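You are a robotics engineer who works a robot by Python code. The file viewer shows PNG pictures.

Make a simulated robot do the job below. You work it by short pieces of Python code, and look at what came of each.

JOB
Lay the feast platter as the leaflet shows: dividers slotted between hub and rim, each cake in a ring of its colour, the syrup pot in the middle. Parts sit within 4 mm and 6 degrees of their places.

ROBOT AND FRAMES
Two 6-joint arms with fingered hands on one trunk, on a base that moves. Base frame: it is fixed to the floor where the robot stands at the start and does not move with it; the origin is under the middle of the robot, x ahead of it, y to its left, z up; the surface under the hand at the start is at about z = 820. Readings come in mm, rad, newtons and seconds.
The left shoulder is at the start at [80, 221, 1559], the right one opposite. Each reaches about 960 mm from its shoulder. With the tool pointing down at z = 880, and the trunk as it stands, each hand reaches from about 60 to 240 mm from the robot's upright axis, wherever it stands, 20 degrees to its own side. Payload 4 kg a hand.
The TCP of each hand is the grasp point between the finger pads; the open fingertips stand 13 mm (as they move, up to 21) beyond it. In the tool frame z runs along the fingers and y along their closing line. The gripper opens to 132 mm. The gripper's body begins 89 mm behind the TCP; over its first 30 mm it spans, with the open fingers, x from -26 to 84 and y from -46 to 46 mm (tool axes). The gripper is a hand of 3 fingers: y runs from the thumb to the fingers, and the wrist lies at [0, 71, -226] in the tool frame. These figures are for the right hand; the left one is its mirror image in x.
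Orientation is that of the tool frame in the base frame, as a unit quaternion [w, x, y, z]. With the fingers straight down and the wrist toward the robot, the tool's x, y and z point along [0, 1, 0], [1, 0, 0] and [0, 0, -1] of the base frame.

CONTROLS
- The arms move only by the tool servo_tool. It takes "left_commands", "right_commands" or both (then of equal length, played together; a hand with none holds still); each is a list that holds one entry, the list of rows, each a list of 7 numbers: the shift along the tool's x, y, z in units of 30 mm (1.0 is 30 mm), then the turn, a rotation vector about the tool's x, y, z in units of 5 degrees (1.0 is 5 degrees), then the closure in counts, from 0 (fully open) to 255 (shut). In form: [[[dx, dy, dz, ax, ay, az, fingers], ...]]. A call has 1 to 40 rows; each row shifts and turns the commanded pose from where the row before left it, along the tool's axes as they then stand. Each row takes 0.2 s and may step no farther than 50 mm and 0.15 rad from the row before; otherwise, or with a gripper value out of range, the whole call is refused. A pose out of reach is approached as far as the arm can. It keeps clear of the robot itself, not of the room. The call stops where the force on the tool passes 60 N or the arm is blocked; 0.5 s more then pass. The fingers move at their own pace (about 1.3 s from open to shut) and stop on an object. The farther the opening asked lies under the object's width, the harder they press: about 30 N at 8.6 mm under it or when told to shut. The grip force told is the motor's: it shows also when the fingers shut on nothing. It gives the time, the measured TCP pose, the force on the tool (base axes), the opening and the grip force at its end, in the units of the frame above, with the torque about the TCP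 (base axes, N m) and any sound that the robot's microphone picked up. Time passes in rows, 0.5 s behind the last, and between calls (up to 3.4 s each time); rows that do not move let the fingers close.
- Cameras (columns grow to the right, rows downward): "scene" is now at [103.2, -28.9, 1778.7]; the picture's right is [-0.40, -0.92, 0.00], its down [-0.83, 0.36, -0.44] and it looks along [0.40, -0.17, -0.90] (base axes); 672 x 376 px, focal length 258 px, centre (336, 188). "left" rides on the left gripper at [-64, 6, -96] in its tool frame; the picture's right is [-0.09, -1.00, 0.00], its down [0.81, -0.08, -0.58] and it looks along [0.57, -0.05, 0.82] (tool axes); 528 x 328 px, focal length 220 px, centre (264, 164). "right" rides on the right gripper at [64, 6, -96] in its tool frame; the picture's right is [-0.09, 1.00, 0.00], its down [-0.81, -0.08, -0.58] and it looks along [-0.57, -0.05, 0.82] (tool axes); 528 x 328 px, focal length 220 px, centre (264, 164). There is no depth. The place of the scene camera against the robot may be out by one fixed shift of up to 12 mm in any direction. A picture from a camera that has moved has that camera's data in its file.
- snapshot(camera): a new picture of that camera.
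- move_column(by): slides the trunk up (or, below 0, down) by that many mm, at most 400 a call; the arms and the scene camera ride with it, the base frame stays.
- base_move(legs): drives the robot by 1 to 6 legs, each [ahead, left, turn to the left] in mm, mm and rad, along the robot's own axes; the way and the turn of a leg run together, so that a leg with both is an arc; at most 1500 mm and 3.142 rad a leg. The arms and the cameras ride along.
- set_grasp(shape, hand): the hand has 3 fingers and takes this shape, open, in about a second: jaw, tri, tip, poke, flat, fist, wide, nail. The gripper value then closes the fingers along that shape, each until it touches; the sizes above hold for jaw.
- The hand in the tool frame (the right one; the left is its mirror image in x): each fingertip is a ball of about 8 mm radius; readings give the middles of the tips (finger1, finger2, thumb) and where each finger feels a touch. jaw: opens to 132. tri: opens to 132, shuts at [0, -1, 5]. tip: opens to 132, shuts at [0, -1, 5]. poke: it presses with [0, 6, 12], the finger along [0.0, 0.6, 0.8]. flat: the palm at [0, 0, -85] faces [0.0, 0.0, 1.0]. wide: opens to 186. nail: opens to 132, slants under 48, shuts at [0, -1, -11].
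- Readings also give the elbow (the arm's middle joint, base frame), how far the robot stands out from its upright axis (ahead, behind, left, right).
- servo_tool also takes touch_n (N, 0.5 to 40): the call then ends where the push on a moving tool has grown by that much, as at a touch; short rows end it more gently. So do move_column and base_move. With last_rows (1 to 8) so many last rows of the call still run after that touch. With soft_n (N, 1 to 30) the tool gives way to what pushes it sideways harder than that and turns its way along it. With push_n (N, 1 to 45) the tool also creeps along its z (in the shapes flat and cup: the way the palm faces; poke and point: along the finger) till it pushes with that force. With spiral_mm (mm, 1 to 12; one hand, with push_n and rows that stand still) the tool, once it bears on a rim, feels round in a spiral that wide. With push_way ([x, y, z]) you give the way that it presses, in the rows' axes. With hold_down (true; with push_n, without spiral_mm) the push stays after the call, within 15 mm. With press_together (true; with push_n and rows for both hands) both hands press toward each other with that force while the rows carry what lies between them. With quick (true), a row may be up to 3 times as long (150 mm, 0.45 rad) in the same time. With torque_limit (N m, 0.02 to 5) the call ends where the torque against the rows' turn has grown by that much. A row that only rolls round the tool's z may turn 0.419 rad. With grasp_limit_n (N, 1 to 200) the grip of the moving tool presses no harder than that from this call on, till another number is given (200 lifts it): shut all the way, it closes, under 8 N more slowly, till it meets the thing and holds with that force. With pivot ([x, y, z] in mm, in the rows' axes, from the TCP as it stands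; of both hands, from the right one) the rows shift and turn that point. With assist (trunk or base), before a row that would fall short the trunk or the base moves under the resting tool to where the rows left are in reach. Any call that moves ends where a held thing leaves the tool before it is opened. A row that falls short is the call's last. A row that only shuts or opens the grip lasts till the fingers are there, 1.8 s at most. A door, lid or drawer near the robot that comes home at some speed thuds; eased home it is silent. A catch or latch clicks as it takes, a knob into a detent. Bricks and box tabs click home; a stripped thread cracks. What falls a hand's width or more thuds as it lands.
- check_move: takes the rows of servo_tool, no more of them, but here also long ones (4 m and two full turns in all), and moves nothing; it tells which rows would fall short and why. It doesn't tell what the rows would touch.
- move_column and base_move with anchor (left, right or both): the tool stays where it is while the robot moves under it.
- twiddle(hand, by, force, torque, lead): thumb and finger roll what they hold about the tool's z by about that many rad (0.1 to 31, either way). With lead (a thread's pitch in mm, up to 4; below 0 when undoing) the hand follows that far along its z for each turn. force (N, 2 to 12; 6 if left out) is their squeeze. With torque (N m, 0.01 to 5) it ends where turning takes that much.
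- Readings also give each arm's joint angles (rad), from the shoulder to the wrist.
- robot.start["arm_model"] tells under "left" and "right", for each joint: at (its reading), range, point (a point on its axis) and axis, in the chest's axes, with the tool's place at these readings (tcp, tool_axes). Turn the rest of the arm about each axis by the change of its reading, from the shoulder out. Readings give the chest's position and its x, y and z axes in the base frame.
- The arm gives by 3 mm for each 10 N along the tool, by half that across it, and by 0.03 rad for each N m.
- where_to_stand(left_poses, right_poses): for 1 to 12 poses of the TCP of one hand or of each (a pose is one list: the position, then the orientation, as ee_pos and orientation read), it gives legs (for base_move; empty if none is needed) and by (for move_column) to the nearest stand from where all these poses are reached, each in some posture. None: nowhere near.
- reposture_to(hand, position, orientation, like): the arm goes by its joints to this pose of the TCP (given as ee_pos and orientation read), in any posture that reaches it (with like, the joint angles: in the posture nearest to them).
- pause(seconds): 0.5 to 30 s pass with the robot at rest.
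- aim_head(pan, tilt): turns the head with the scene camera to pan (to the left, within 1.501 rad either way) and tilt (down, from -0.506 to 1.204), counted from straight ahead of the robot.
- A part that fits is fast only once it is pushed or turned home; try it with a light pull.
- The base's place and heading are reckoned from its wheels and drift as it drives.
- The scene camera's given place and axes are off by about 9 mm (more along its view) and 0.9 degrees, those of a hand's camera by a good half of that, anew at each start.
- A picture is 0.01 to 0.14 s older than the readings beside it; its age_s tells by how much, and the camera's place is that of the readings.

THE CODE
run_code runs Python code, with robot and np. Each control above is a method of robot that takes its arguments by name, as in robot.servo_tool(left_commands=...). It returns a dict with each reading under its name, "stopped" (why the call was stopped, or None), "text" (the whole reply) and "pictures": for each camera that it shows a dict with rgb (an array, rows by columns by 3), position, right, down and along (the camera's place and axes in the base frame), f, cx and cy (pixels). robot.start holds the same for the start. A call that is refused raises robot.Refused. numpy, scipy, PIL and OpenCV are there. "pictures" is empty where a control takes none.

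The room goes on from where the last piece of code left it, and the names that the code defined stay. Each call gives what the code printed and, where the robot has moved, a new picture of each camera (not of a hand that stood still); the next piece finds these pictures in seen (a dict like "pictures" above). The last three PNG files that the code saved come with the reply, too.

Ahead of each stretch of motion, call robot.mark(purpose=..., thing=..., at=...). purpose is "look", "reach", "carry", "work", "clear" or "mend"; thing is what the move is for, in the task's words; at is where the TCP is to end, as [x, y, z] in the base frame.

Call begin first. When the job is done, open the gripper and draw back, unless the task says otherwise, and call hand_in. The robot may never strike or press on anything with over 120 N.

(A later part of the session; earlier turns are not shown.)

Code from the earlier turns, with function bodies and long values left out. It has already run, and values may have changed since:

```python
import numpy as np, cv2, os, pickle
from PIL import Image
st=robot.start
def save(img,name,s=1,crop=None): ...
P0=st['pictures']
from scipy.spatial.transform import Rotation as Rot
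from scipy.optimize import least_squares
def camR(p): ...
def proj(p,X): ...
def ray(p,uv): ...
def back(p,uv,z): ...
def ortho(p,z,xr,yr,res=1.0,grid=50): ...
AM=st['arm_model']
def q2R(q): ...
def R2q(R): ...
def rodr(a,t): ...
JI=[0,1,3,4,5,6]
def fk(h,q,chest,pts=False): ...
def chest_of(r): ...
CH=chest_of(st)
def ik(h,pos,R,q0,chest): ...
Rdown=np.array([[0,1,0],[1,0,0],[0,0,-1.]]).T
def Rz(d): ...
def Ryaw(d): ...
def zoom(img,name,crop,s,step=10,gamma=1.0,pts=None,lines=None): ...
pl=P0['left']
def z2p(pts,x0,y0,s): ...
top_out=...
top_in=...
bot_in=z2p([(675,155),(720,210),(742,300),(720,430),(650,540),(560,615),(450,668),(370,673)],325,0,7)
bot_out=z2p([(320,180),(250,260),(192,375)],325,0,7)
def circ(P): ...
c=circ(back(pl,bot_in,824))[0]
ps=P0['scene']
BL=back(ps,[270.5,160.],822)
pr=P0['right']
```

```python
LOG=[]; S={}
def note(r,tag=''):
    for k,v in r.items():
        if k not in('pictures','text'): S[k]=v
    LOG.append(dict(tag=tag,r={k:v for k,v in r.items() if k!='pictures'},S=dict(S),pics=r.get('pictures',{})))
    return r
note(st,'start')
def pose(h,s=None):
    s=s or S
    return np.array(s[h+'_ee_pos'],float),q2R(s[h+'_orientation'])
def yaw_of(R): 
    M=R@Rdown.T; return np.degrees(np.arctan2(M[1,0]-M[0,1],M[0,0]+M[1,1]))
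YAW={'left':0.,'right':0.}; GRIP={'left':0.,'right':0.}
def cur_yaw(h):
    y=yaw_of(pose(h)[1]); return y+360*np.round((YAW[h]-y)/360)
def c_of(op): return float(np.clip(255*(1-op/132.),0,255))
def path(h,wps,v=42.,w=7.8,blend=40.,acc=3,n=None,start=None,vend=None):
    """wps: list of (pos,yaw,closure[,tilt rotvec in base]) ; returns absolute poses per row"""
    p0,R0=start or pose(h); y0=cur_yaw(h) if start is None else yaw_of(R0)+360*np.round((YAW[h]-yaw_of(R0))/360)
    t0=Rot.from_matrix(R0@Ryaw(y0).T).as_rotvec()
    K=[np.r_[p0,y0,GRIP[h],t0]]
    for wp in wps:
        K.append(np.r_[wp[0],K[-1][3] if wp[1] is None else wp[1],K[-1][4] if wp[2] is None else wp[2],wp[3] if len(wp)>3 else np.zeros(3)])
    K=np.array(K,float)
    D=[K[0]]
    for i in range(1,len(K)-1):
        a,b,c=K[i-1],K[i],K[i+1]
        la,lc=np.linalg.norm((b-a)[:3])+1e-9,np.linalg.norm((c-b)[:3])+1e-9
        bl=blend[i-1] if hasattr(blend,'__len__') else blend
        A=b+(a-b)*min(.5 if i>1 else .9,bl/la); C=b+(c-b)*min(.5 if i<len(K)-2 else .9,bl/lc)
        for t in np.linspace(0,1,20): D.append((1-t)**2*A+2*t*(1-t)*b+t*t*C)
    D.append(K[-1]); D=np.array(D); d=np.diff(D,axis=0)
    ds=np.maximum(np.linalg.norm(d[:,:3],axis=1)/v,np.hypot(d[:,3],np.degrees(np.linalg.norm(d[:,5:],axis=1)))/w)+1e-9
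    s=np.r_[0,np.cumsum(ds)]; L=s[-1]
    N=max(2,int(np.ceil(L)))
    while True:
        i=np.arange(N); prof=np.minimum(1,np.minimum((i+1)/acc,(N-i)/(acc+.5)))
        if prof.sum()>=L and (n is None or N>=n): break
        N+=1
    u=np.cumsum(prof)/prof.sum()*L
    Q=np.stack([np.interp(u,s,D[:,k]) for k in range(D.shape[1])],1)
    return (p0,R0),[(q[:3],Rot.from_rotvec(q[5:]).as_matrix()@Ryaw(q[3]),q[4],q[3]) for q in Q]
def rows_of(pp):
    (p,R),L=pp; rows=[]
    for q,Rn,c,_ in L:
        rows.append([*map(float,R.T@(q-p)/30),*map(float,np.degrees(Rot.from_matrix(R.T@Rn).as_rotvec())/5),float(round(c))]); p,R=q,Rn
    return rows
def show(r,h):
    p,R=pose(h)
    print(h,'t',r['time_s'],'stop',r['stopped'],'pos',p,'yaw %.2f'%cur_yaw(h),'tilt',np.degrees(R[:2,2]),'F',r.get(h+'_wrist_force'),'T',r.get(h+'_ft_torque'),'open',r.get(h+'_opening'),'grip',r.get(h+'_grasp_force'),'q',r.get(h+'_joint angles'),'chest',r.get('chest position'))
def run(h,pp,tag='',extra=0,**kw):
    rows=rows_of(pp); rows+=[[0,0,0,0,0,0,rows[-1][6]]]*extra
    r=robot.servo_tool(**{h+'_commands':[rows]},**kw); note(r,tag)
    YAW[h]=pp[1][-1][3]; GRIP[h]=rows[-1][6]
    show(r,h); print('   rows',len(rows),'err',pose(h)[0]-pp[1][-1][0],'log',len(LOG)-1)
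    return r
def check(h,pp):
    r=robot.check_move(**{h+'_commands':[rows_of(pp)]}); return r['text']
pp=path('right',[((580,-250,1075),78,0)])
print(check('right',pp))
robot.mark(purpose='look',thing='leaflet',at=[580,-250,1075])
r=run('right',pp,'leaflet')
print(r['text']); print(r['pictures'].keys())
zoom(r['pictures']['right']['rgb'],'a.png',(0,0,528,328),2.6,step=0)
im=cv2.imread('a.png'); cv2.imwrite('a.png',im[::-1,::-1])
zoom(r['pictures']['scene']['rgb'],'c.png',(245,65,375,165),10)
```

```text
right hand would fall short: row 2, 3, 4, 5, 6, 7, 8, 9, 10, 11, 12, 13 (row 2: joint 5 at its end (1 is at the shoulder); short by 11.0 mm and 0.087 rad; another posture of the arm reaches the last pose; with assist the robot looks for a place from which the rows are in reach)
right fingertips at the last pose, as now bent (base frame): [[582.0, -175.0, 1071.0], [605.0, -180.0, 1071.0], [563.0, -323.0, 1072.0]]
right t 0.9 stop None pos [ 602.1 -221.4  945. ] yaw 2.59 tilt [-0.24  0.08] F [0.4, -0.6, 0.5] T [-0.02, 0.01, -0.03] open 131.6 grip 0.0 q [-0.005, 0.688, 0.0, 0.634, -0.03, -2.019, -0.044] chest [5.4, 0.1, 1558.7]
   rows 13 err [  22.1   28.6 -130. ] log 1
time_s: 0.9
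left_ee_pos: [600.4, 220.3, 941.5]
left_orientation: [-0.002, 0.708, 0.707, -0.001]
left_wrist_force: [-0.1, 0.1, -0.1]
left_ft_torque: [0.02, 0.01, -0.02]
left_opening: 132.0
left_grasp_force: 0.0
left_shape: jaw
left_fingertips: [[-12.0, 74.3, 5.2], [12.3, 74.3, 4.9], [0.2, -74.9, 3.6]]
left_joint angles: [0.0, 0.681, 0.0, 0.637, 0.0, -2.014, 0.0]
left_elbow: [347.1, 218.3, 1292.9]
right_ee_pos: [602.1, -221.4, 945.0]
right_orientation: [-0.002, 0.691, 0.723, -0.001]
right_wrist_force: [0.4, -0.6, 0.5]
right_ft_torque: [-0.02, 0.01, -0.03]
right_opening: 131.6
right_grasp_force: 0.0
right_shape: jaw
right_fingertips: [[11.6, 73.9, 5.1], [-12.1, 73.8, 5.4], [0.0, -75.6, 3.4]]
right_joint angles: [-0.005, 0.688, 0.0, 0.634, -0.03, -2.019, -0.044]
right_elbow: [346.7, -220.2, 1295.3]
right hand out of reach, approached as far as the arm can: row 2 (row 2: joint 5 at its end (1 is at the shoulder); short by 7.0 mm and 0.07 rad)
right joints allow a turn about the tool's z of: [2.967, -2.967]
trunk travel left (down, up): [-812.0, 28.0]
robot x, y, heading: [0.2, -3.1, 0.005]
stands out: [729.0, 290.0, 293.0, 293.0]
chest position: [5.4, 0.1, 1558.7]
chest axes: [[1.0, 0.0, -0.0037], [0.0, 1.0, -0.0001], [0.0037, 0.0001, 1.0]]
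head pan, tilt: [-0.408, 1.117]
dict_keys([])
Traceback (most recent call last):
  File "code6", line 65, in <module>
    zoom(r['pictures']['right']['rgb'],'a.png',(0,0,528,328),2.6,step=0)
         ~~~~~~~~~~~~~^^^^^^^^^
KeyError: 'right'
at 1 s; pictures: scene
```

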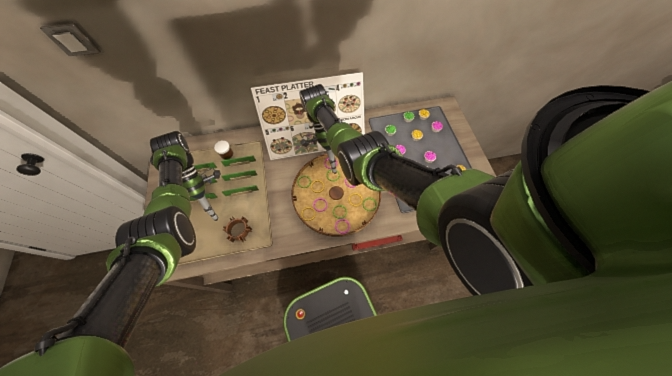

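```python
def ikpath(h,pp,chest=None,q0=None,verbose=True):
    chest=chest or chest_of(S); q=np.array(q0 if q0 is not None else S[h+'_joint angles'])
    off=np.zeros(3)
    if q0 is None: off=pose(h)[0]-fk(h,q,chest)[0]
    Q=[];E=[]
    for p,R,c,y in pp[1]:
        q,e=ik(h,p-off,R,q,chest); Q.append(q);E.append(e)
    Q=np.array(Q);E=np.array(E); rg=np.array(AM[h]['range'])
    m=np.minimum(Q-rg[:,0],rg[:,1]-Q)[:,JI].min(0)
    if verbose: print('ik: rows',len(Q),'maxerr %.1f'%E.max(),'bad',np.where(E>1)[0]+1,'margins',m,'max dq',np.abs(np.diff(Q,axis=0)).max(0)[JI] if len(Q)>1 else '')
    return Q,E,m
def go(h,pp,tag='',force=False,**kw):
    t=check(h,pp)
    if 'short' in t.split('\n')[0] and 'would fall short' in t and not force:
        print(t); ikpath(h,pp); raise RuntimeError('would fall short')
    return run(h,pp,tag,**kw)
PICS=[]
def snap(cam,tag=''):
    r=robot.snapshot(camera=cam); p=r['pictures'][cam]
    s=dict(S); s.update({k:v for k,v in r.items() if k not in('pictures','text')})
    p=dict(p); p['cam']=cam; p['tag']=tag; p['S']=s; PICS.append(p); print('pic',len(PICS)-1,cam,tag)
    return p
for k in ['scene','right','left']:
    p=dict(P0[k]); p['cam']=k; p['tag']='start'; p['S']=LOG[0]['S']; PICS.append(p)
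YAW['right']=0
pp=path('right',[((606,-226,950),32,0),((594,-238,1005),62,0),((580,-250,1070),82,0)],blend=25)
ikpath('right',pp); print(check('right',pp))
```

```text
ik: rows 13 maxerr 3.9 bad [1 2 3 4 5 6 7 8] margins [1.78 1.46 0.57 2.12 0.   1.38] max dq [0.01 0.05 0.12 0.08 0.01 0.16]
every row is in reach
right fingertips at the last pose, as now bent (base frame): [[576.0, -176.0, 1066.0], [600.0, -179.0, 1066.0], [567.0, -325.0, 1068.0]]
at 1 s; pictures: scene
```

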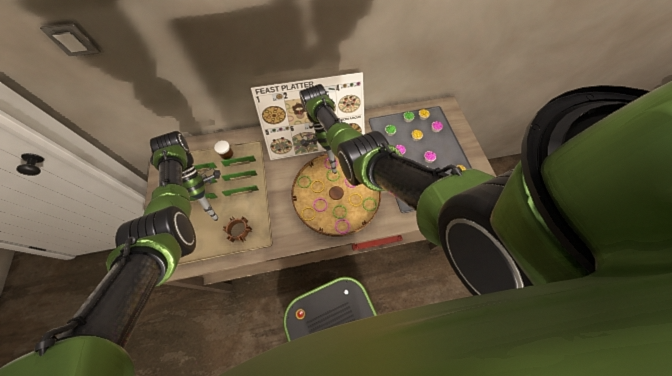

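```python
robot.mark(purpose='look',thing='leaflet',at=[580,-250,1070])
r=go('right',pp,'leaflet')
p=snap('right','leaflet'); ps1=snap('scene','leaflet')
zoom(p['rgb'][::-1,::-1],'a.png',(0,0,528,328),2.6,step=0)
zoom(ps1['rgb'],'c.png',(245,65,375,165),10)
```

```text
right t 4.8 stop None pos [ 578.7 -251.2 1071.3] yaw 82.20 tilt [ 0.11 -0.01] F [-0.4, -1.1, 0.1] T [-0.02, -0.03, -0.01] open 131.6 grip 0.0 q [-0.08, 0.367, 0.0, 1.538, -0.744, -1.958, -1.625] chest [4.8, 0.1, 1558.7]
   rows 13 err [-1.3 -1.2  1.3] log 2
pic 3 right leaflet
pic 4 scene leaflet
at 5 s; pictures: scene, right, a.png, c.png
```

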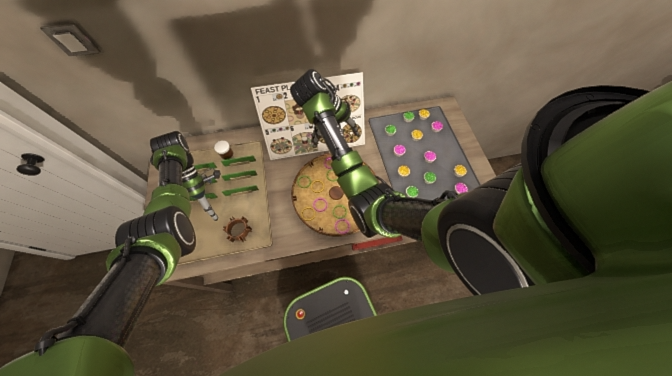

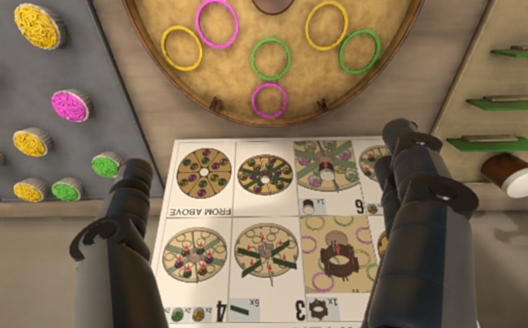

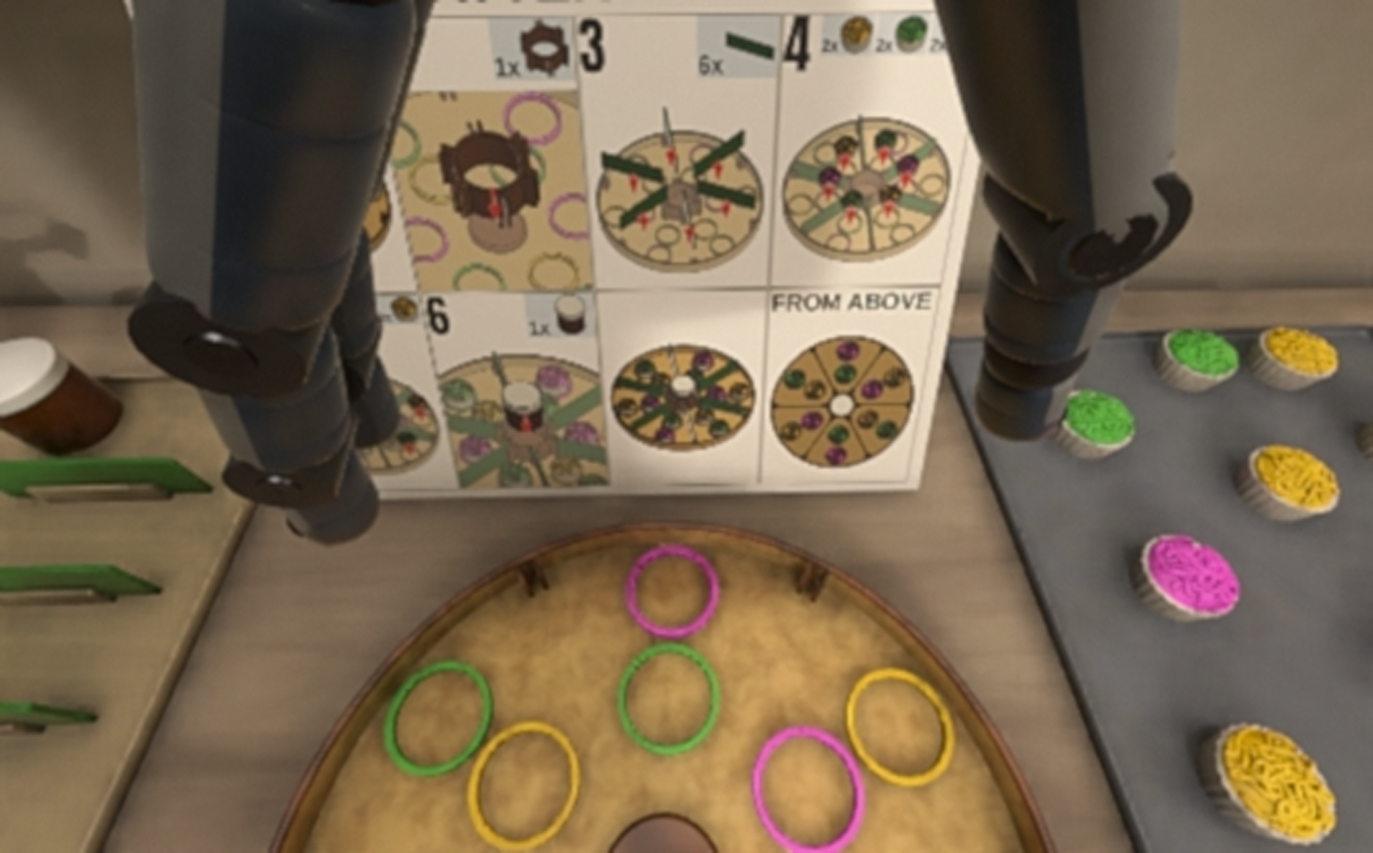

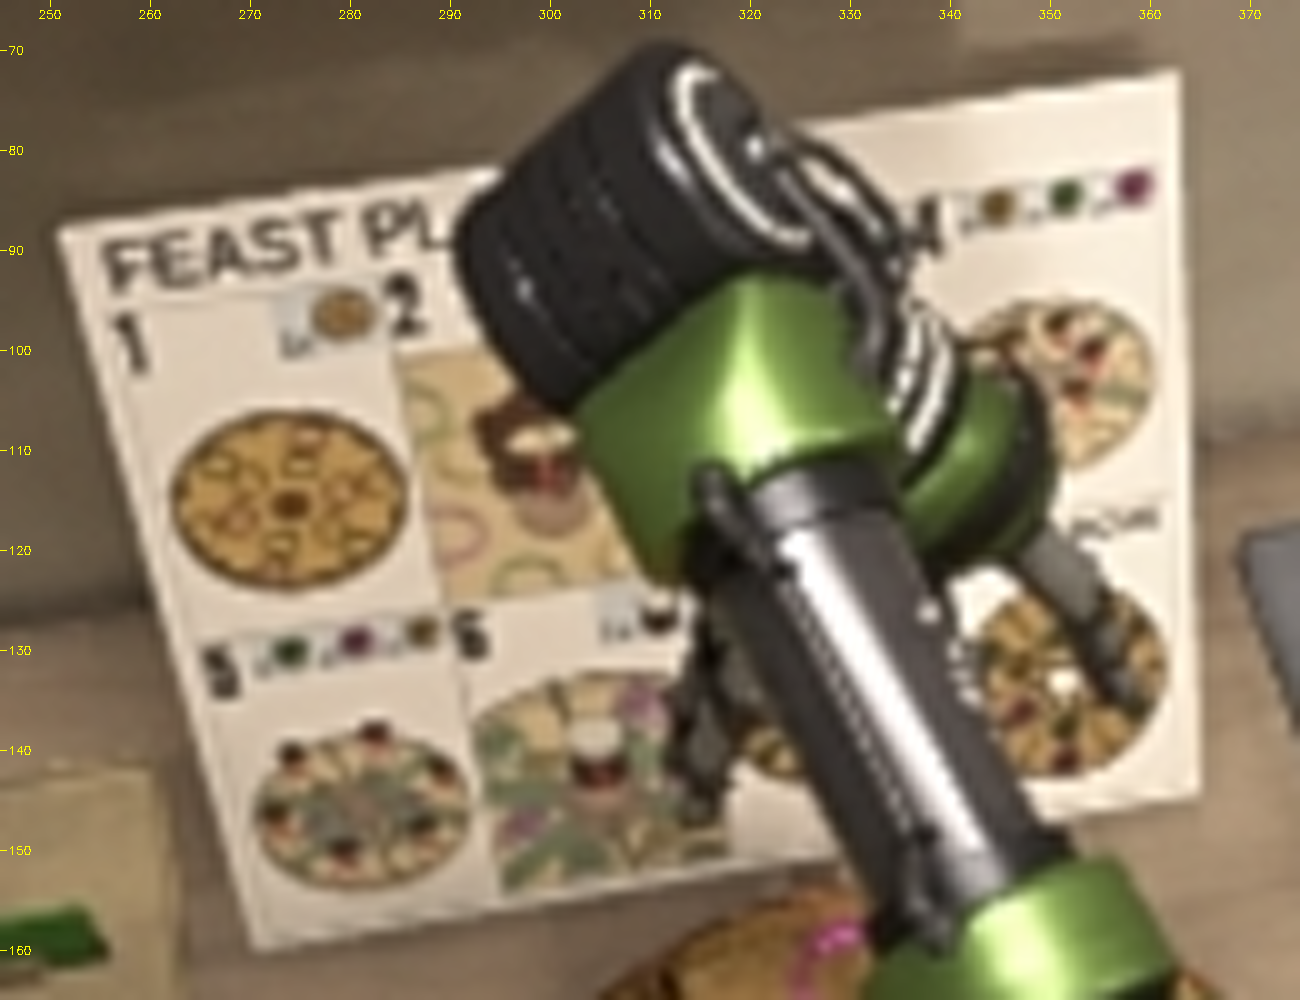

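```python
from scipy.ndimage import map_coordinates, gaussian_filter, gaussian_filter1d
CAL={k:np.zeros(7) for k in('left','right','scene')}
def cal(p,c=None,dp=None):
    c=CAL[p['cam']] if c is None else c
    R0=camR(p); pos=p['position']+R0@c[:3]; R=R0@Rot.from_rotvec(np.radians(c[3:6])).as_matrix()
    if dp is not None:
        pos=pos+dp[:3]; R=Rot.from_rotvec(np.radians(dp[3:6])).as_matrix()@R
    q=dict(p); q.update(position=pos,right=R[:,0],down=R[:,1],along=R[:,2],f=p['f']*(1+c[6]/100)); return q
RCOL={0:('g','p'),1:('y','g'),2:('p','y'),3:('g','p'),4:('y','g'),5:('p','y')}   # k -> angle th+60k
PL=dict(cx=487.,cy=-226.,z=830.,th=-15.,R1=82.,R2=140.,rr=26.)
def ring_c(P,k,o):
    a=np.radians(P['th']+60*k); R=P['R2'] if o else P['R1']
    return np.array([P['cx']+R*np.cos(a),P['cy']+R*np.sin(a),P['z']])
def ring_pts(P,k,o,t): return ring_c(P,k,o)+P['rr']*np.stack([np.cos(t),np.sin(t),0*t],-1)
def score(p,col):
    key='sc'+col
    if key not in p:
        im=gaussian_filter(p['rgb'].astype(float),(0.5,0.5,0)); R,G,B=im[...,0],im[...,1],im[...,2]; s=R+G+B+20
        p[key]={'p':(B-G)/s,'g':(G-R)/s,'y':(R+G-2*B)/s/2}[col]
    return p[key]
def samp(img,uv): return map_coordinates(img,[uv[...,1]-.5,uv[...,0]-.5],order=1,mode='nearest')
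def ring_obs(p,q,P,k,o,rng=6.,n=36,thr=None):
    t=np.linspace(0,2*np.pi,n,endpoint=False); X=ring_pts(P,k,o,t)
    if ((X-q['position'])@q['along']).min()<20: return None
    u=proj(q,X); tg=proj(q,ring_pts(P,k,o,t+.01))-u; nr=np.stack([tg[:,1],-tg[:,0]],-1); nr/=np.linalg.norm(nr,axis=1)[:,None]
    col=RCOL[k][o]; sc=score(p,col); H,W=sc.shape
    wpx=2.5*q['f']/((X-q['position'])@q['along']); lum=p['rgb'].mean(2)
    out=[]
    for i in range(n):
        L=rng+wpx[i]+1.5; s=np.arange(-L,L+.01,.25); uv=u[i]+s[:,None]*nr[i]
        if uv.min()<1 or uv[:,0].max()>W-1 or uv[:,1].max()>H-1: continue
        v=samp(sc,uv); j=np.argmax(v-0.002*np.abs(s)); 
        base=np.percentile(v,15); h=v[j]-base
        if h<(thr or {'p':.15,'g':.12,'y':.035})[col]*(0.5 if p['cam']=='scene' else 1): continue
        if np.percentile(samp(lum,uv),30)<55: continue
        lv=base+h/2; a=j; b=j
        while a>0 and v[a]>lv: a-=1
        while b<len(s)-1 and v[b]>lv: b+=1
        if v[a]>lv or v[b]>lv: continue
        sa=s[a]+.25*(lv-v[a])/(v[a+1]-v[a]); sb=s[b]-.25*(lv-v[b])/(v[b-1]-v[b])
        if sb-sa>3*wpx[i]+3: continue
        out.append((t[i],*(u[i]+(sa+sb)/2*nr[i]),*nr[i],(sb-sa)/wpx[i]*2.5))
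    return np.array(out) if len(out)>=5 else None
def overlay(p,name,curves,crop=None,s=2.5,dp=None,gamma=1.,pts=None):
    q=cal(p,dp=dp); H,W=p['rgb'].shape[:2]
    L=[proj(q,c) for c in curves if ((np.asarray(c)-q['position'])@q['along']).min()>5]
    zoom(p['rgb'],name,crop or (0,0,W,H),s,step=20,lines=L,gamma=gamma,pts=pts)
tt=np.linspace(0,2*np.pi,60)
def ring_curves(P): return [ring_pts(P,k,o,tt) for k in range(6) for o in (0,1)]
overlay(PICS[1],'a.png',ring_curves(PL)); overlay(PICS[3],'b.png',ring_curves(PL))
save(ortho(cal(PICS[4]),825,(200,900),(-900,-300),0.6),'c.png')
```

```text
at 5 s; pictures: a.png, b.png, c.png
```

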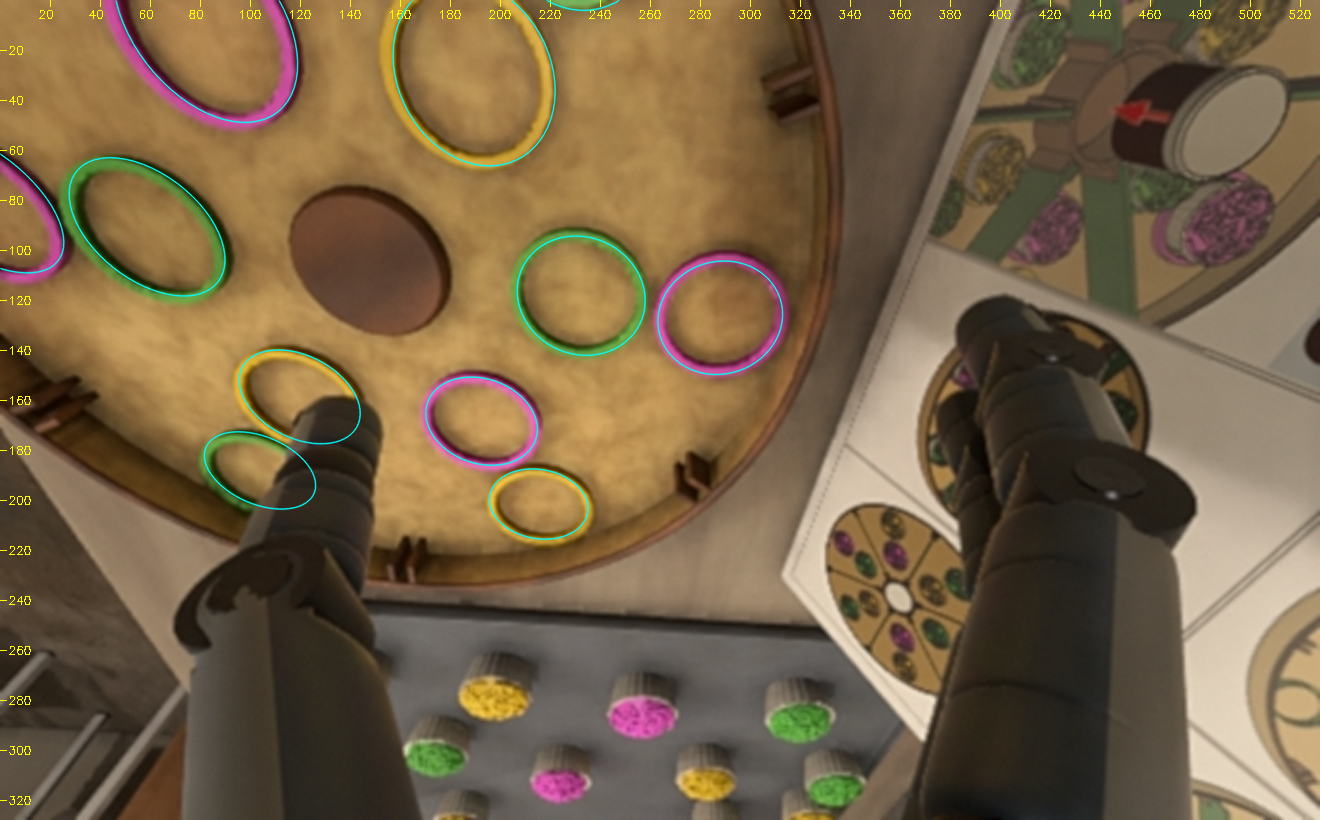

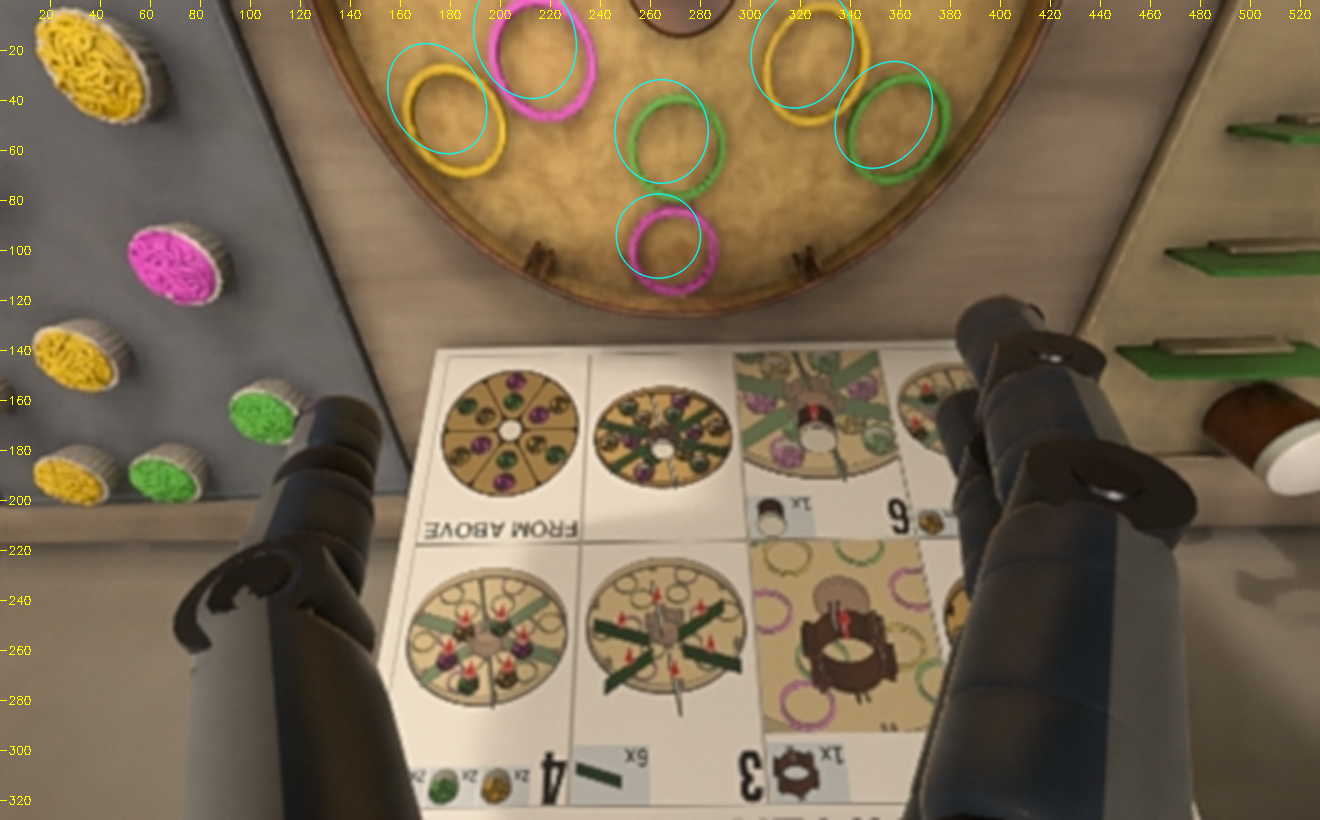

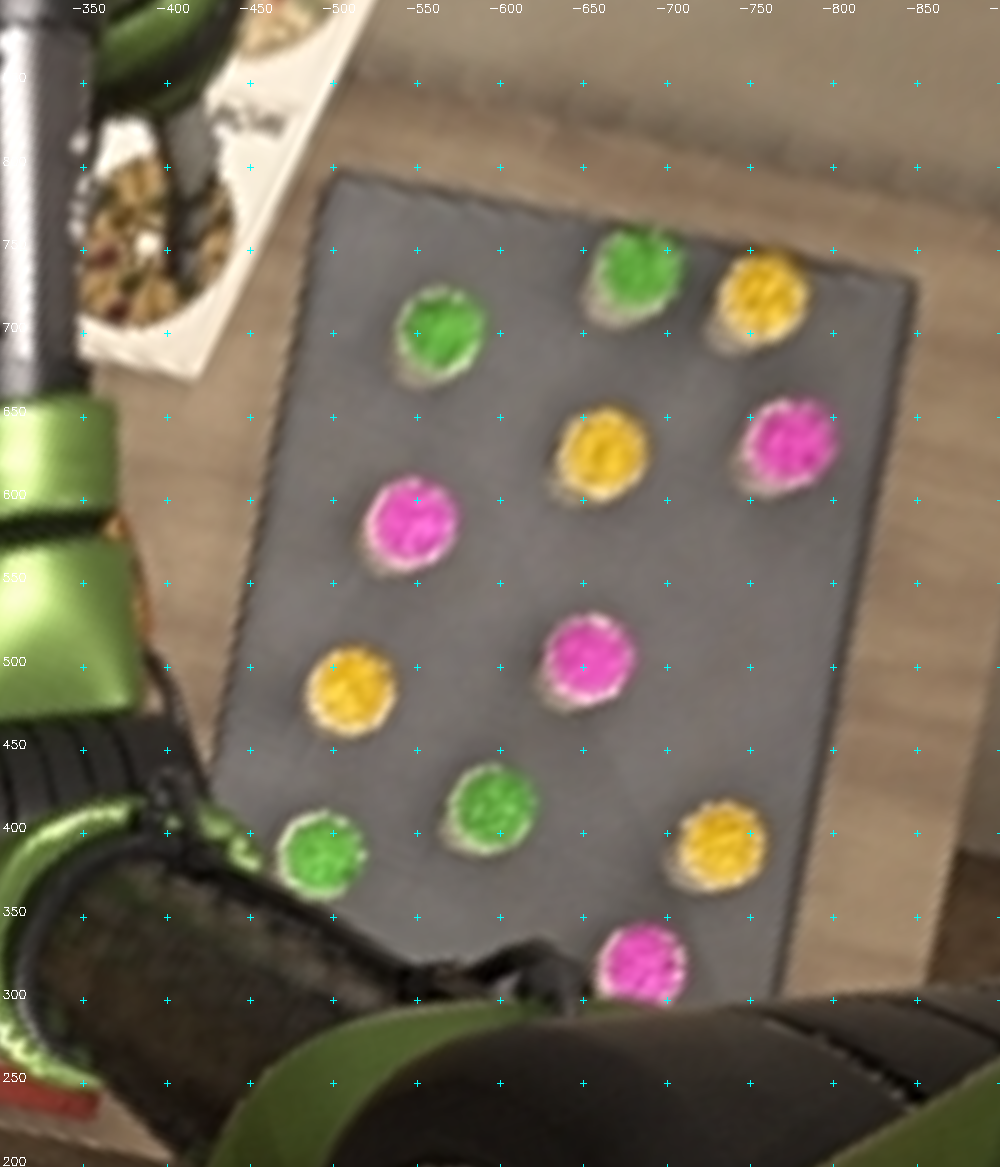

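```python
def pic_pose_fit(p,P,dp0=None,its=(10,5,3,2)):
    """free pose of this picture against the platter; returns observations"""
    dp=np.zeros(6) if dp0 is None else np.array(dp0,float)
    for rng in its:
        q=cal(p,dp=dp); O=[(k,o,ring_obs(p,q,P,k,o,rng)) for k in range(6) for o in (0,1)]; O=[x for x in O if x[2] is not None]
        X=np.concatenate([ring_pts(P,k,o,ob[:,0]) for k,o,ob in O]); A=np.concatenate([ob for _,_,ob in O])
        def f(d): return np.r_[((proj(cal(p,dp=d),X)-A[:,1:3])*A[:,3:5]).sum(1),d[:3]/30,d[3:]/2]
        s=least_squares(f,dp,loss='soft_l1',f_scale=.4); dp=s.x
    res=s.fun[:-6]
    print(p['cam'],p['tag'],'n',len(res),'rms %.2f'%np.sqrt(np.mean(np.minimum(res**2,1))),'dp',dp,'width %.1f'%np.median(A[:,5]))
    p['ringobs']=O; return dp
for i,d in [(1,None),(3,[-12,-8,0,0,0,0]),(0,[-18,-18,0,0,0,0]),(4,[-18,-18,0,0,0,0])]:
    dp=pic_pose_fit(PICS[i],PL,d,its=(5,3,2,2) if PICS[i]['cam']!='scene' else (2,1.5,1.5))
# free per-ring check on picture 1
q=cal(PICS[1],dp=pic_pose_fit(PICS[1],PL))
for k,o,ob in PICS[1]['ringobs']:
    c,rr,e=circ(back(q,ob[:,1:3],PL['z'])); d=c-[PL['cx'],PL['cy']]
    print(k,o,RCOL[k][o],len(ob),'R %.1f ang %.2f r %.2f e %.2f'%(np.hypot(*d),np.degrees(np.arctan2(d[1],d[0]))%60,rr,e))
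print(fk('right',S['right_joint angles'],chest_of(S))[0],S['right_ee_pos'])
```

```text
right start n 255 rms 0.72 dp [ 3.07 -2.59 -0.51  0.12  0.36 -0.97] width 5.5
right leaflet n 197 rms 0.61 dp [-10.11  -4.74  -0.22  -0.15   0.04  -0.9 ] width 6.5
scene start n 275 rms 0.42 dp [ -4.38 -12.92   0.19  -0.15   0.43  -0.88] width 12.5
scene leaflet n 202 rms 0.42 dp [  0.07 -10.83   1.6   -0.3    0.7   -0.86] width 12.4
right start n 262 rms 0.74 dp [ 2.29 -2.37 -0.55  0.07  0.21 -0.9 ] width 5.5
0 0 g 36 R 81.7 ang 44.86 r 25.35 e 0.09
0 1 p 36 R 140.5 ang 44.87 r 25.38 e 0.07
1 0 y 26 R 82.1 ang 44.56 r 24.81 e 0.16
2 0 p 20 R 81.9 ang 45.08 r 25.44 e 0.08
3 0 g 30 R 82.0 ang 45.00 r 25.35 e 0.14
3 1 p 10 R 142.9 ang 44.82 r 26.39 e 0.29
4 0 y 22 R 81.3 ang 46.01 r 26.25 e 0.72
4 1 g 14 R 142.0 ang 44.70 r 25.18 e 0.32
5 0 p 36 R 82.2 ang 44.59 r 25.43 e 0.15
5 1 y 32 R 141.1 ang 45.32 r 25.66 e 0.87
[ 575.09 -250.01 1073.16] [578.7, -251.2, 1071.3]
at 5 s; pictures: none, as the robot has not moved
```

```python
# general bundle adjustment: V holds all variables, OBS holds (picture, model function, data, weight)
V={}; PRI={}
def var(n,v,sd=None):
    V[n]=float(v)
    if sd is not None: PRI[n]=(float(v),sd)
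    elif n in PRI: del PRI[n]
for c,(a,b) in dict(left=(4,.45),right=(4,.45),scene=(9,.7)).items():
    for i in range(7): var('%s%d'%(c,i),0,[a,a,a*1.3,b,b,b,.3][i])
for k,v in PL.items(): var('P'+k,v,50)
PRI['Pz']=(830,6)
for p in PICS: p['ep']=0
EP=0
def getP(V): return {k:V['P'+k] for k in PL}
def cam_of(i,V=None):
    V=V or globals()['V']; p=PICS[i]
    c=np.array([V['%s%d'%(p['cam'],k)] for k in range(7)])
    dp=np.array([V.get('p%d_%d'%(i,k),0.) for k in range(6)])
    R0=camR(p); pos=p['position']+R0@c[:3]+dp[:3]; R=Rot.from_rotvec(np.radians(dp[3:])).as_matrix()@R0@Rot.from_rotvec(np.radians(c[3:6])).as_matrix()
    e=p['ep']
    if e!=EP:   # map from the odometry frame of that stand to that of the present one
        Re=Rz(V['e%d_2'%e]); c0=np.array([500,-200,0.]); pos=Re@(pos-c0)+c0+[V['e%d_0'%e],V['e%d_1'%e],0]; R=Re@R
    return dict(position=pos,right=R[:,0],down=R[:,1],along=R[:,2],f=p['f']*(1+c[6]/100),cx=p['cx'],cy=p['cy'],rgb=p['rgb'],cam=p['cam'])
OBS={}
def add_pic_vars(i):
    for k in range(6):
        if 'p%d_%d'%(i,k) not in V: var('p%d_%d'%(i,k),0,.3 if k<3 else .08)
def set_ring_obs(i):
    p=PICS[i]; O=p['ringobs']; add_pic_vars(i)
    K=np.concatenate([[k]*len(ob) for k,o,ob in O]); Oo=np.concatenate([[o]*len(ob) for k,o,ob in O]); A=np.concatenate([ob for _,_,ob in O])
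    w=np.array([.4 if RCOL[k][o]=='y' else 1 for k,o in zip(K,Oo)])
    def fn(V,K=K,Oo=Oo,t=A[:,0]):
        a=np.radians(V['Pth']+60*K); R=np.where(Oo,V['PR2'],V['PR1'])
        return np.stack([V['Pcx']+R*np.cos(a)+V['Prr']*np.cos(t),V['Pcy']+R*np.sin(a)+V['Prr']*np.sin(t),V['Pz']+0*t],-1)
    OBS[(i,'rings')]=(fn,A[:,1:5],w/(.4 if p['cam']!='scene' else .8))
def solve(names=None,keys=None,quiet=False):
    keys=list(keys or OBS)
    if names is None:
        names=[n for n in V if not(n[0]=='p' and n[1].isdigit()) or any(k[0]==int(n[1:].split('_')[0]) for k in keys)]
    def res_one(W,k,cams):
        fn,A,w=OBS[k]
        if k[0] not in cams: cams[k[0]]=cam_of(k[0],W)
        return ((proj(cams[k[0]],fn(W))-A[:,:2])*A[:,2:4]).sum(1)*w
    pn=[n for n in names if n in PRI]
    for it in range(8):
        cams={}; R0={k:res_one(V,k,cams) for k in keys}
        class T(dict):
            def __getitem__(s,n): s.u.add(n); return dict.__getitem__(s,n)
            def get(s,n,d=None): s.u.add(n); return dict.get(s,n,d)
        H=np.zeros((len(names),)*2); g=np.zeros(len(names)); ix={n:j for j,n in enumerate(names)}
        for k in keys:
            t=T(V); t.u=set(); res_one(t,k,{}); used=[n for n in t.u if n in ix]
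            if not used: continue
            t.u=set(); OBS[k][0](t); mod=set(t.u)
            J=[]
            for n in used:
                W=dict(V); W[n]+=1e-3; J.append((res_one(W,k,dict(cams) if n in mod else {})-R0[k])/1e-3)
            J=np.array(J).T; w=1/(1+(R0[k]/1.5)**2); jj=[ix[n] for n in used]
            H[np.ix_(jj,jj)]+=J.T@(J*w[:,None]); g[jj]+=J.T@(w*R0[k])
        for n in pn:
            m,s=PRI[n]; H[ix[n],ix[n]]+=1/s**2; g[ix[n]]+=(V[n]-m)/s**2
        H+=1e-6*np.eye(len(names)); d=-np.linalg.solve(H,g)
        for n,x in zip(names,d): V[n]+=x
        if np.abs(d).max()<.01: break
    SD.update(zip(names,np.sqrt(np.diag(np.linalg.inv(H)))))
    for c in CAL: CAL[c]=np.array([V['%s%d'%(c,k)] for k in range(7)])
    if not quiet:
        cams={}
        print(' | '.join('%s:%s n%d %.2f'%(k[0],k[1],len(OBS[k][1]),1.48*np.median(np.abs(res_one(V,k,cams)/OBS[k][2]))) for k in keys))
SD={}
def rep(*pre):
    for a in pre: print(' '.join('%s=%.2f(%.2f)'%(n,V[n],SD.get(n,0)) for n in V if n.startswith(a)))
def ring_update(i,rng=2.):
    p=PICS[i]; q=cam_of(i); P=getP(V)
    O=[(k,o,ring_obs(p,q,P,k,o,rng)) for k in range(6) for o in (0,1)]; p['ringobs']=[x for x in O if x[2] is not None]
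    if p['ringobs']: set_ring_obs(i)
for i in (0,1,3,4): set_ring_obs(i)
solve()
for i in (0,1,3,4): ring_update(i)
solve(); rep('P','right','scene','p1_','p3_')
```

```text
0:rings n275 0.27 | 1:rings n262 0.21 | 3:rings n197 0.14 | 4:rings n202 0.26
0:rings n288 0.26 | 1:rings n262 0.23 | 3:rings n201 0.13 | 4:rings n210 0.24
Pcx=487.85(0.82) Pcy=-217.53(0.97) Pz=830.47(3.66) Pth=-14.23(0.37) PR1=82.22(0.36) PR2=141.39(0.61) Prr=25.41(0.11)
right0=1.46(0.89) right1=-5.52(2.13) right2=-5.39(2.99) right3=0.26(0.11) right4=-0.10(0.22) right5=0.03(0.30) right6=-0.05(0.23)
scene0=7.60(6.25) scene1=1.22(6.12) scene2=-4.43(5.94) scene3=-0.34(0.34) scene4=0.52(0.34) scene5=-0.11(0.38) scene6=-0.04(0.29)
p1_0=0.02(0.30) p1_1=0.02(0.30) p1_2=0.04(0.29) p1_3=0.01(0.08) p1_4=-0.01(0.07) p1_5=0.03(0.06)
p3_0=-0.02(0.30) p3_1=-0.01(0.30) p3_2=-0.05(0.29) p3_3=-0.01(0.07) p3_4=-0.00(0.08) p3_5=-0.04(0.06)
at 5 s; pictures: none, as the robot has not moved
```

```python
pp=path('left',[((590,214,942),-25,c_of(125)),((540,198,950),-60,c_of(115)),((490,184,950),-82.5,c_of(108))],blend=30)
ikpath('left',pp)
robot.mark(purpose='reach',thing='hub',at=[488,184,862])
r=go('left',pp,'over hub')
p=snap('left','over hub'); p['ep']=0
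print(S['left_fingertips'])
def tip_curves(p):
    h=p['cam']; P,R=pose(h,p['S']); q=cal(p); out=[]
    for t in p['S'][h+'_fingertips']:
        c=P+R@np.array(t); d=c-q['position']; d/=np.linalg.norm(d); a=np.cross(d,[0,0,1.]); a/=np.linalg.norm(a); b=np.cross(d,a)
        out.append(c+8*(np.cos(tt)[:,None]*a+np.sin(tt)[:,None]*b))
    return out
overlay(p,'a.png',tip_curves(p),gamma=.8); overlay(PICS[1],'b.png',tip_curves(PICS[1]),gamma=.8)
```

```text
ik: rows 13 maxerr 9.8 bad [2 3 4 5 6 7 8] margins [1.62 1.28 0.58 2.19 0.   1.69] max dq [0.03 0.07 0.12 0.08 0.04 0.14]
left hand would fall short: row 3, 4, 5, 6, 7, 8, 9, 11 (row 3: joint 5 at its end (1 is at the shoulder); short by 6.0 mm and 0.14 rad; another posture of the arm reaches the last pose; with assist the robot looks for a place from which the rows are in reach)
left fingertips at the last pose, as now bent (base frame): [[486.0, 109.0, 946.0], [510.0, 113.0, 946.0], [478.0, 259.0, 947.0]]
ik: rows 13 maxerr 9.8 bad [2 3 4 5 6 7 8] margins [1.62 1.28 0.58 2.19 0.   1.69] max dq [0.03 0.07 0.12 0.08 0.04 0.14]
Traceback (most recent call last):
  File "code12", line 5, in <module>
    r=go('left',pp,'over hub')
  File "code7", line 16, in go
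    print(t); ikpath(h,pp); raise RuntimeError('would fall short')
                            ^^^^^^^^^^^^^^^^^^^^^^^^^^^^^^^^^^^^^^
RuntimeError: would fall short
at 5 s; pictures: scene
```

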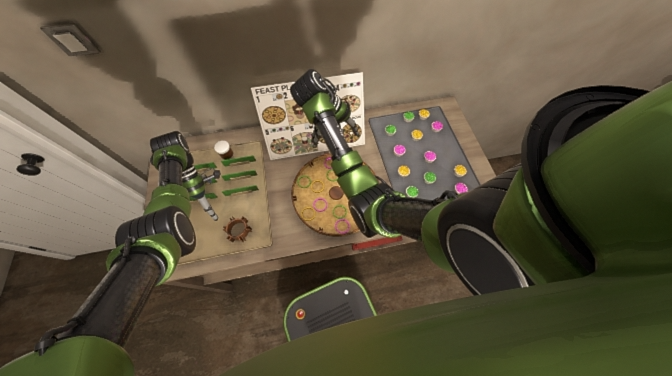

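```python
pp=path('left',[((603,219,936),-32,c_of(125)),((565,204,932),-62,c_of(115)),((492,186,932),-82.5,c_of(108))],blend=25)
ikpath('left',pp)
robot.mark(purpose='reach',thing='hub',at=[488,184,862])
r=go('left',pp,'over hub')
p=snap('left','over hub'); p['ep']=0
print(S['left_fingertips'])
def tip_curves(p):
    h=p['cam']; P,R=pose(h,p['S']); q=cal(p); out=[]
    for t in p['S'][h+'_fingertips']:
        c=P+R@np.array(t); d=c-q['position']; d/=np.linalg.norm(d); a=np.cross(d,[0,0,1.]); a/=np.linalg.norm(a); b=np.cross(d,a)
        out.append(c+8*(np.cos(tt)[:,None]*a+np.sin(tt)[:,None]*b))
    return out
overlay(p,'a.png',tip_curves(p),gamma=.8); overlay(PICS[1],'b.png',tip_curves(PICS[1]),gamma=.8)
```

```text
ik: rows 13 maxerr 0.0 bad [] margins [1.62 1.29 0.57 2.2  0.   1.72] max dq [0.03 0.09 0.13 0.08 0.02 0.13]
left t 8.5 stop None pos [489.8 186.  932. ] yaw -82.09 tilt [0.11 0.12] F [-0.1, 0.6, 0.1] T [0.03, 0.0, 0.01] open 108.5 grip 0.0 q [-0.246, 0.133, 0.0, 1.452, -0.665, -1.82, -1.278] chest [3.7, -0.9, 1557.9]
   rows 13 err [-2.2  0.   0. ] log 3
pic 5 left over hub
[[-11.5, 61.9, 5.4], [12.3, 61.6, 4.4], [0.6, -63.3, 5.0]]
at 9 s; pictures: scene, left, a.png, b.png
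```

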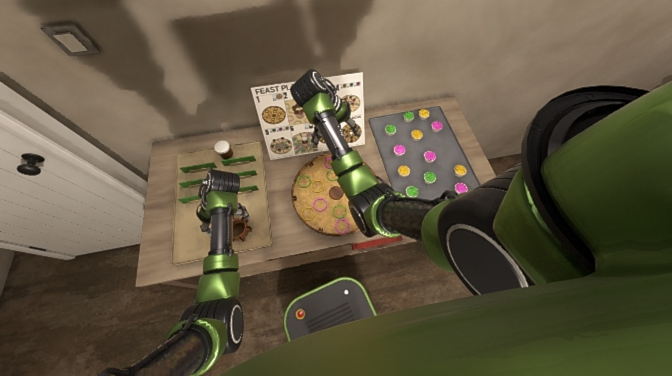

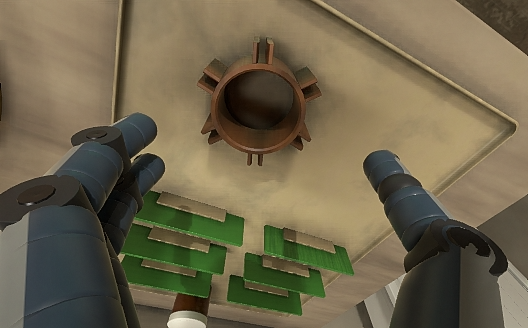

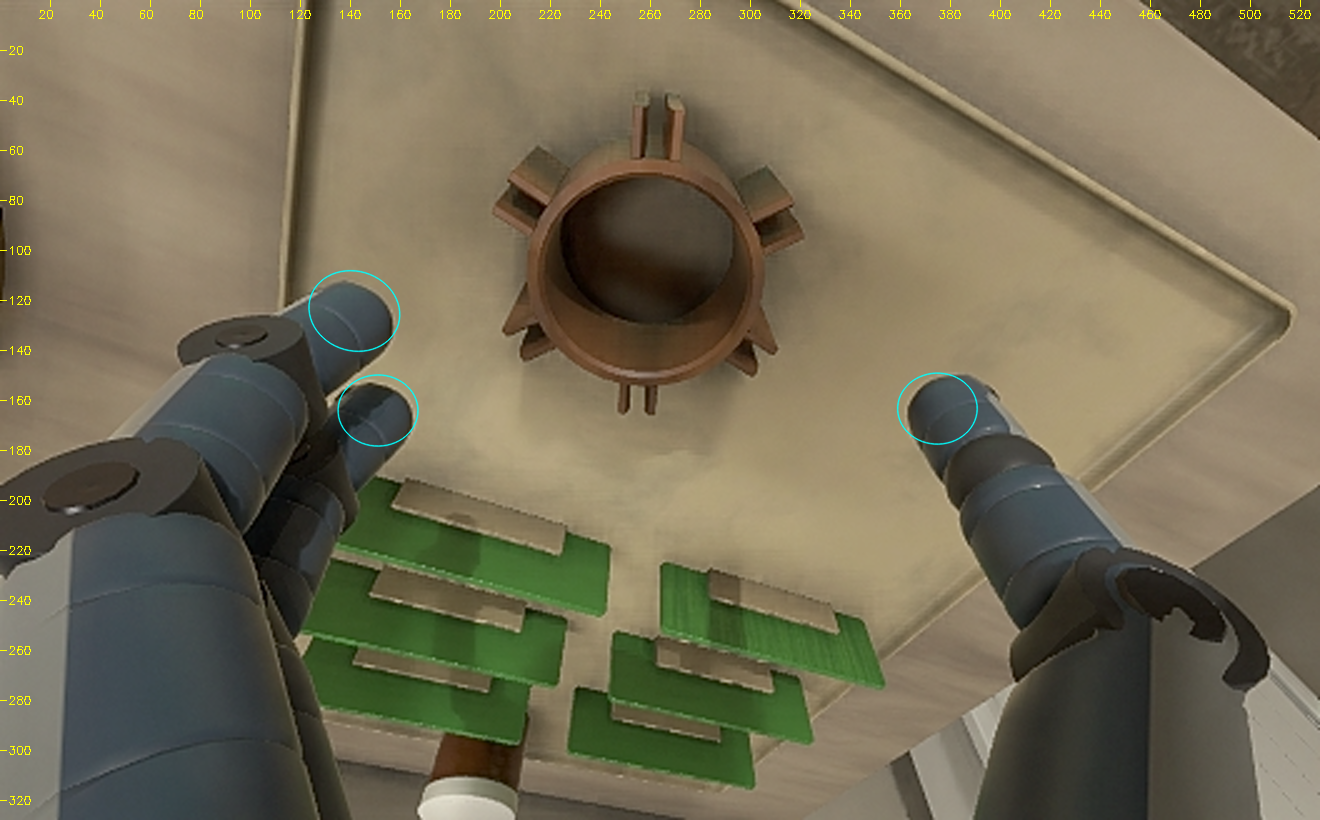

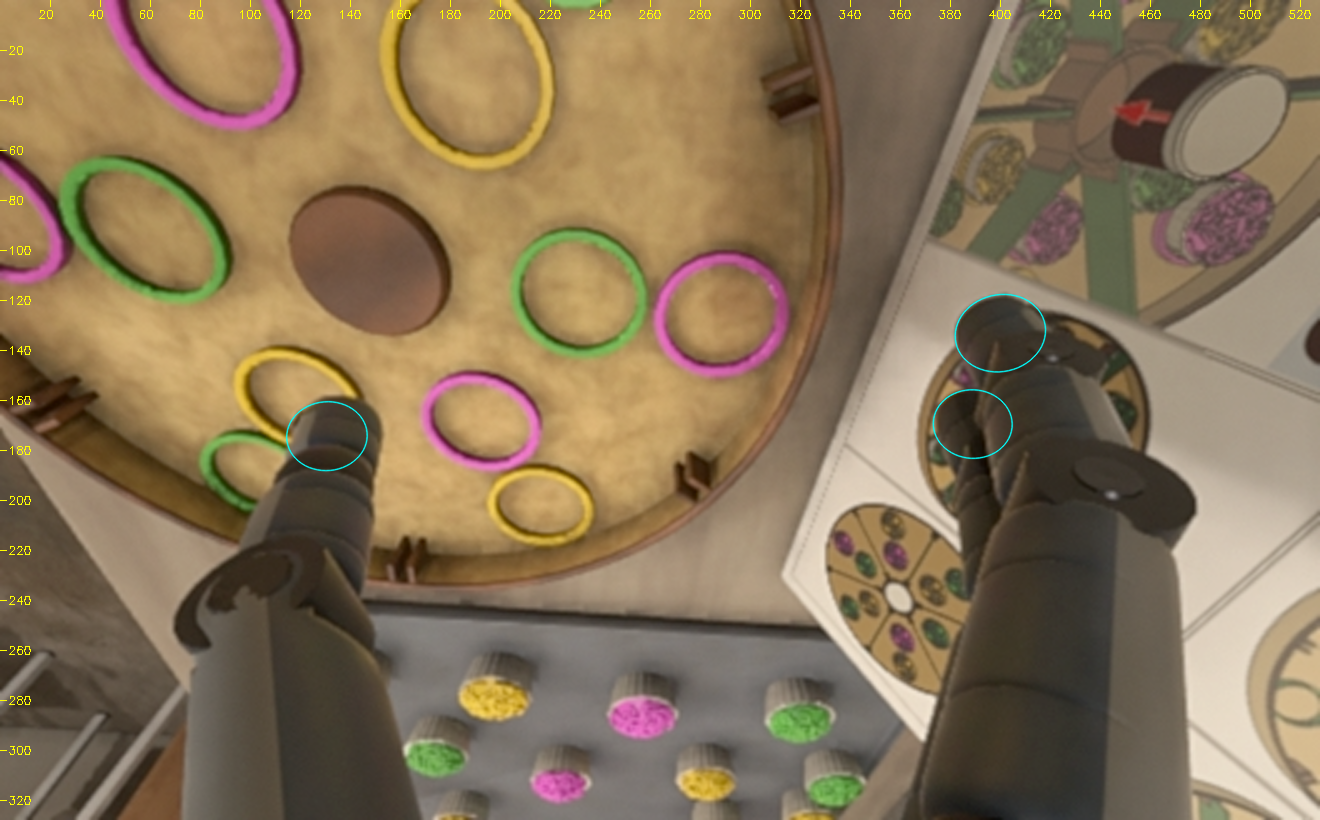

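```python
ps2=snap('scene','left over hub'); ps2['ep']=0
zoom(PICS[5]['rgb'],'a.png',(190,28,330,175),7,gamma=0.6)
zoom(PICS[5]['rgb'],'b.png',(115,180,365,328),5.5,gamma=0.8)
zoom(ps2['rgb'],'c.png',(165,130,285,270),7)
```

```text
pic 6 scene left over hub
at 9 s; pictures: a.png, b.png, c.png
```

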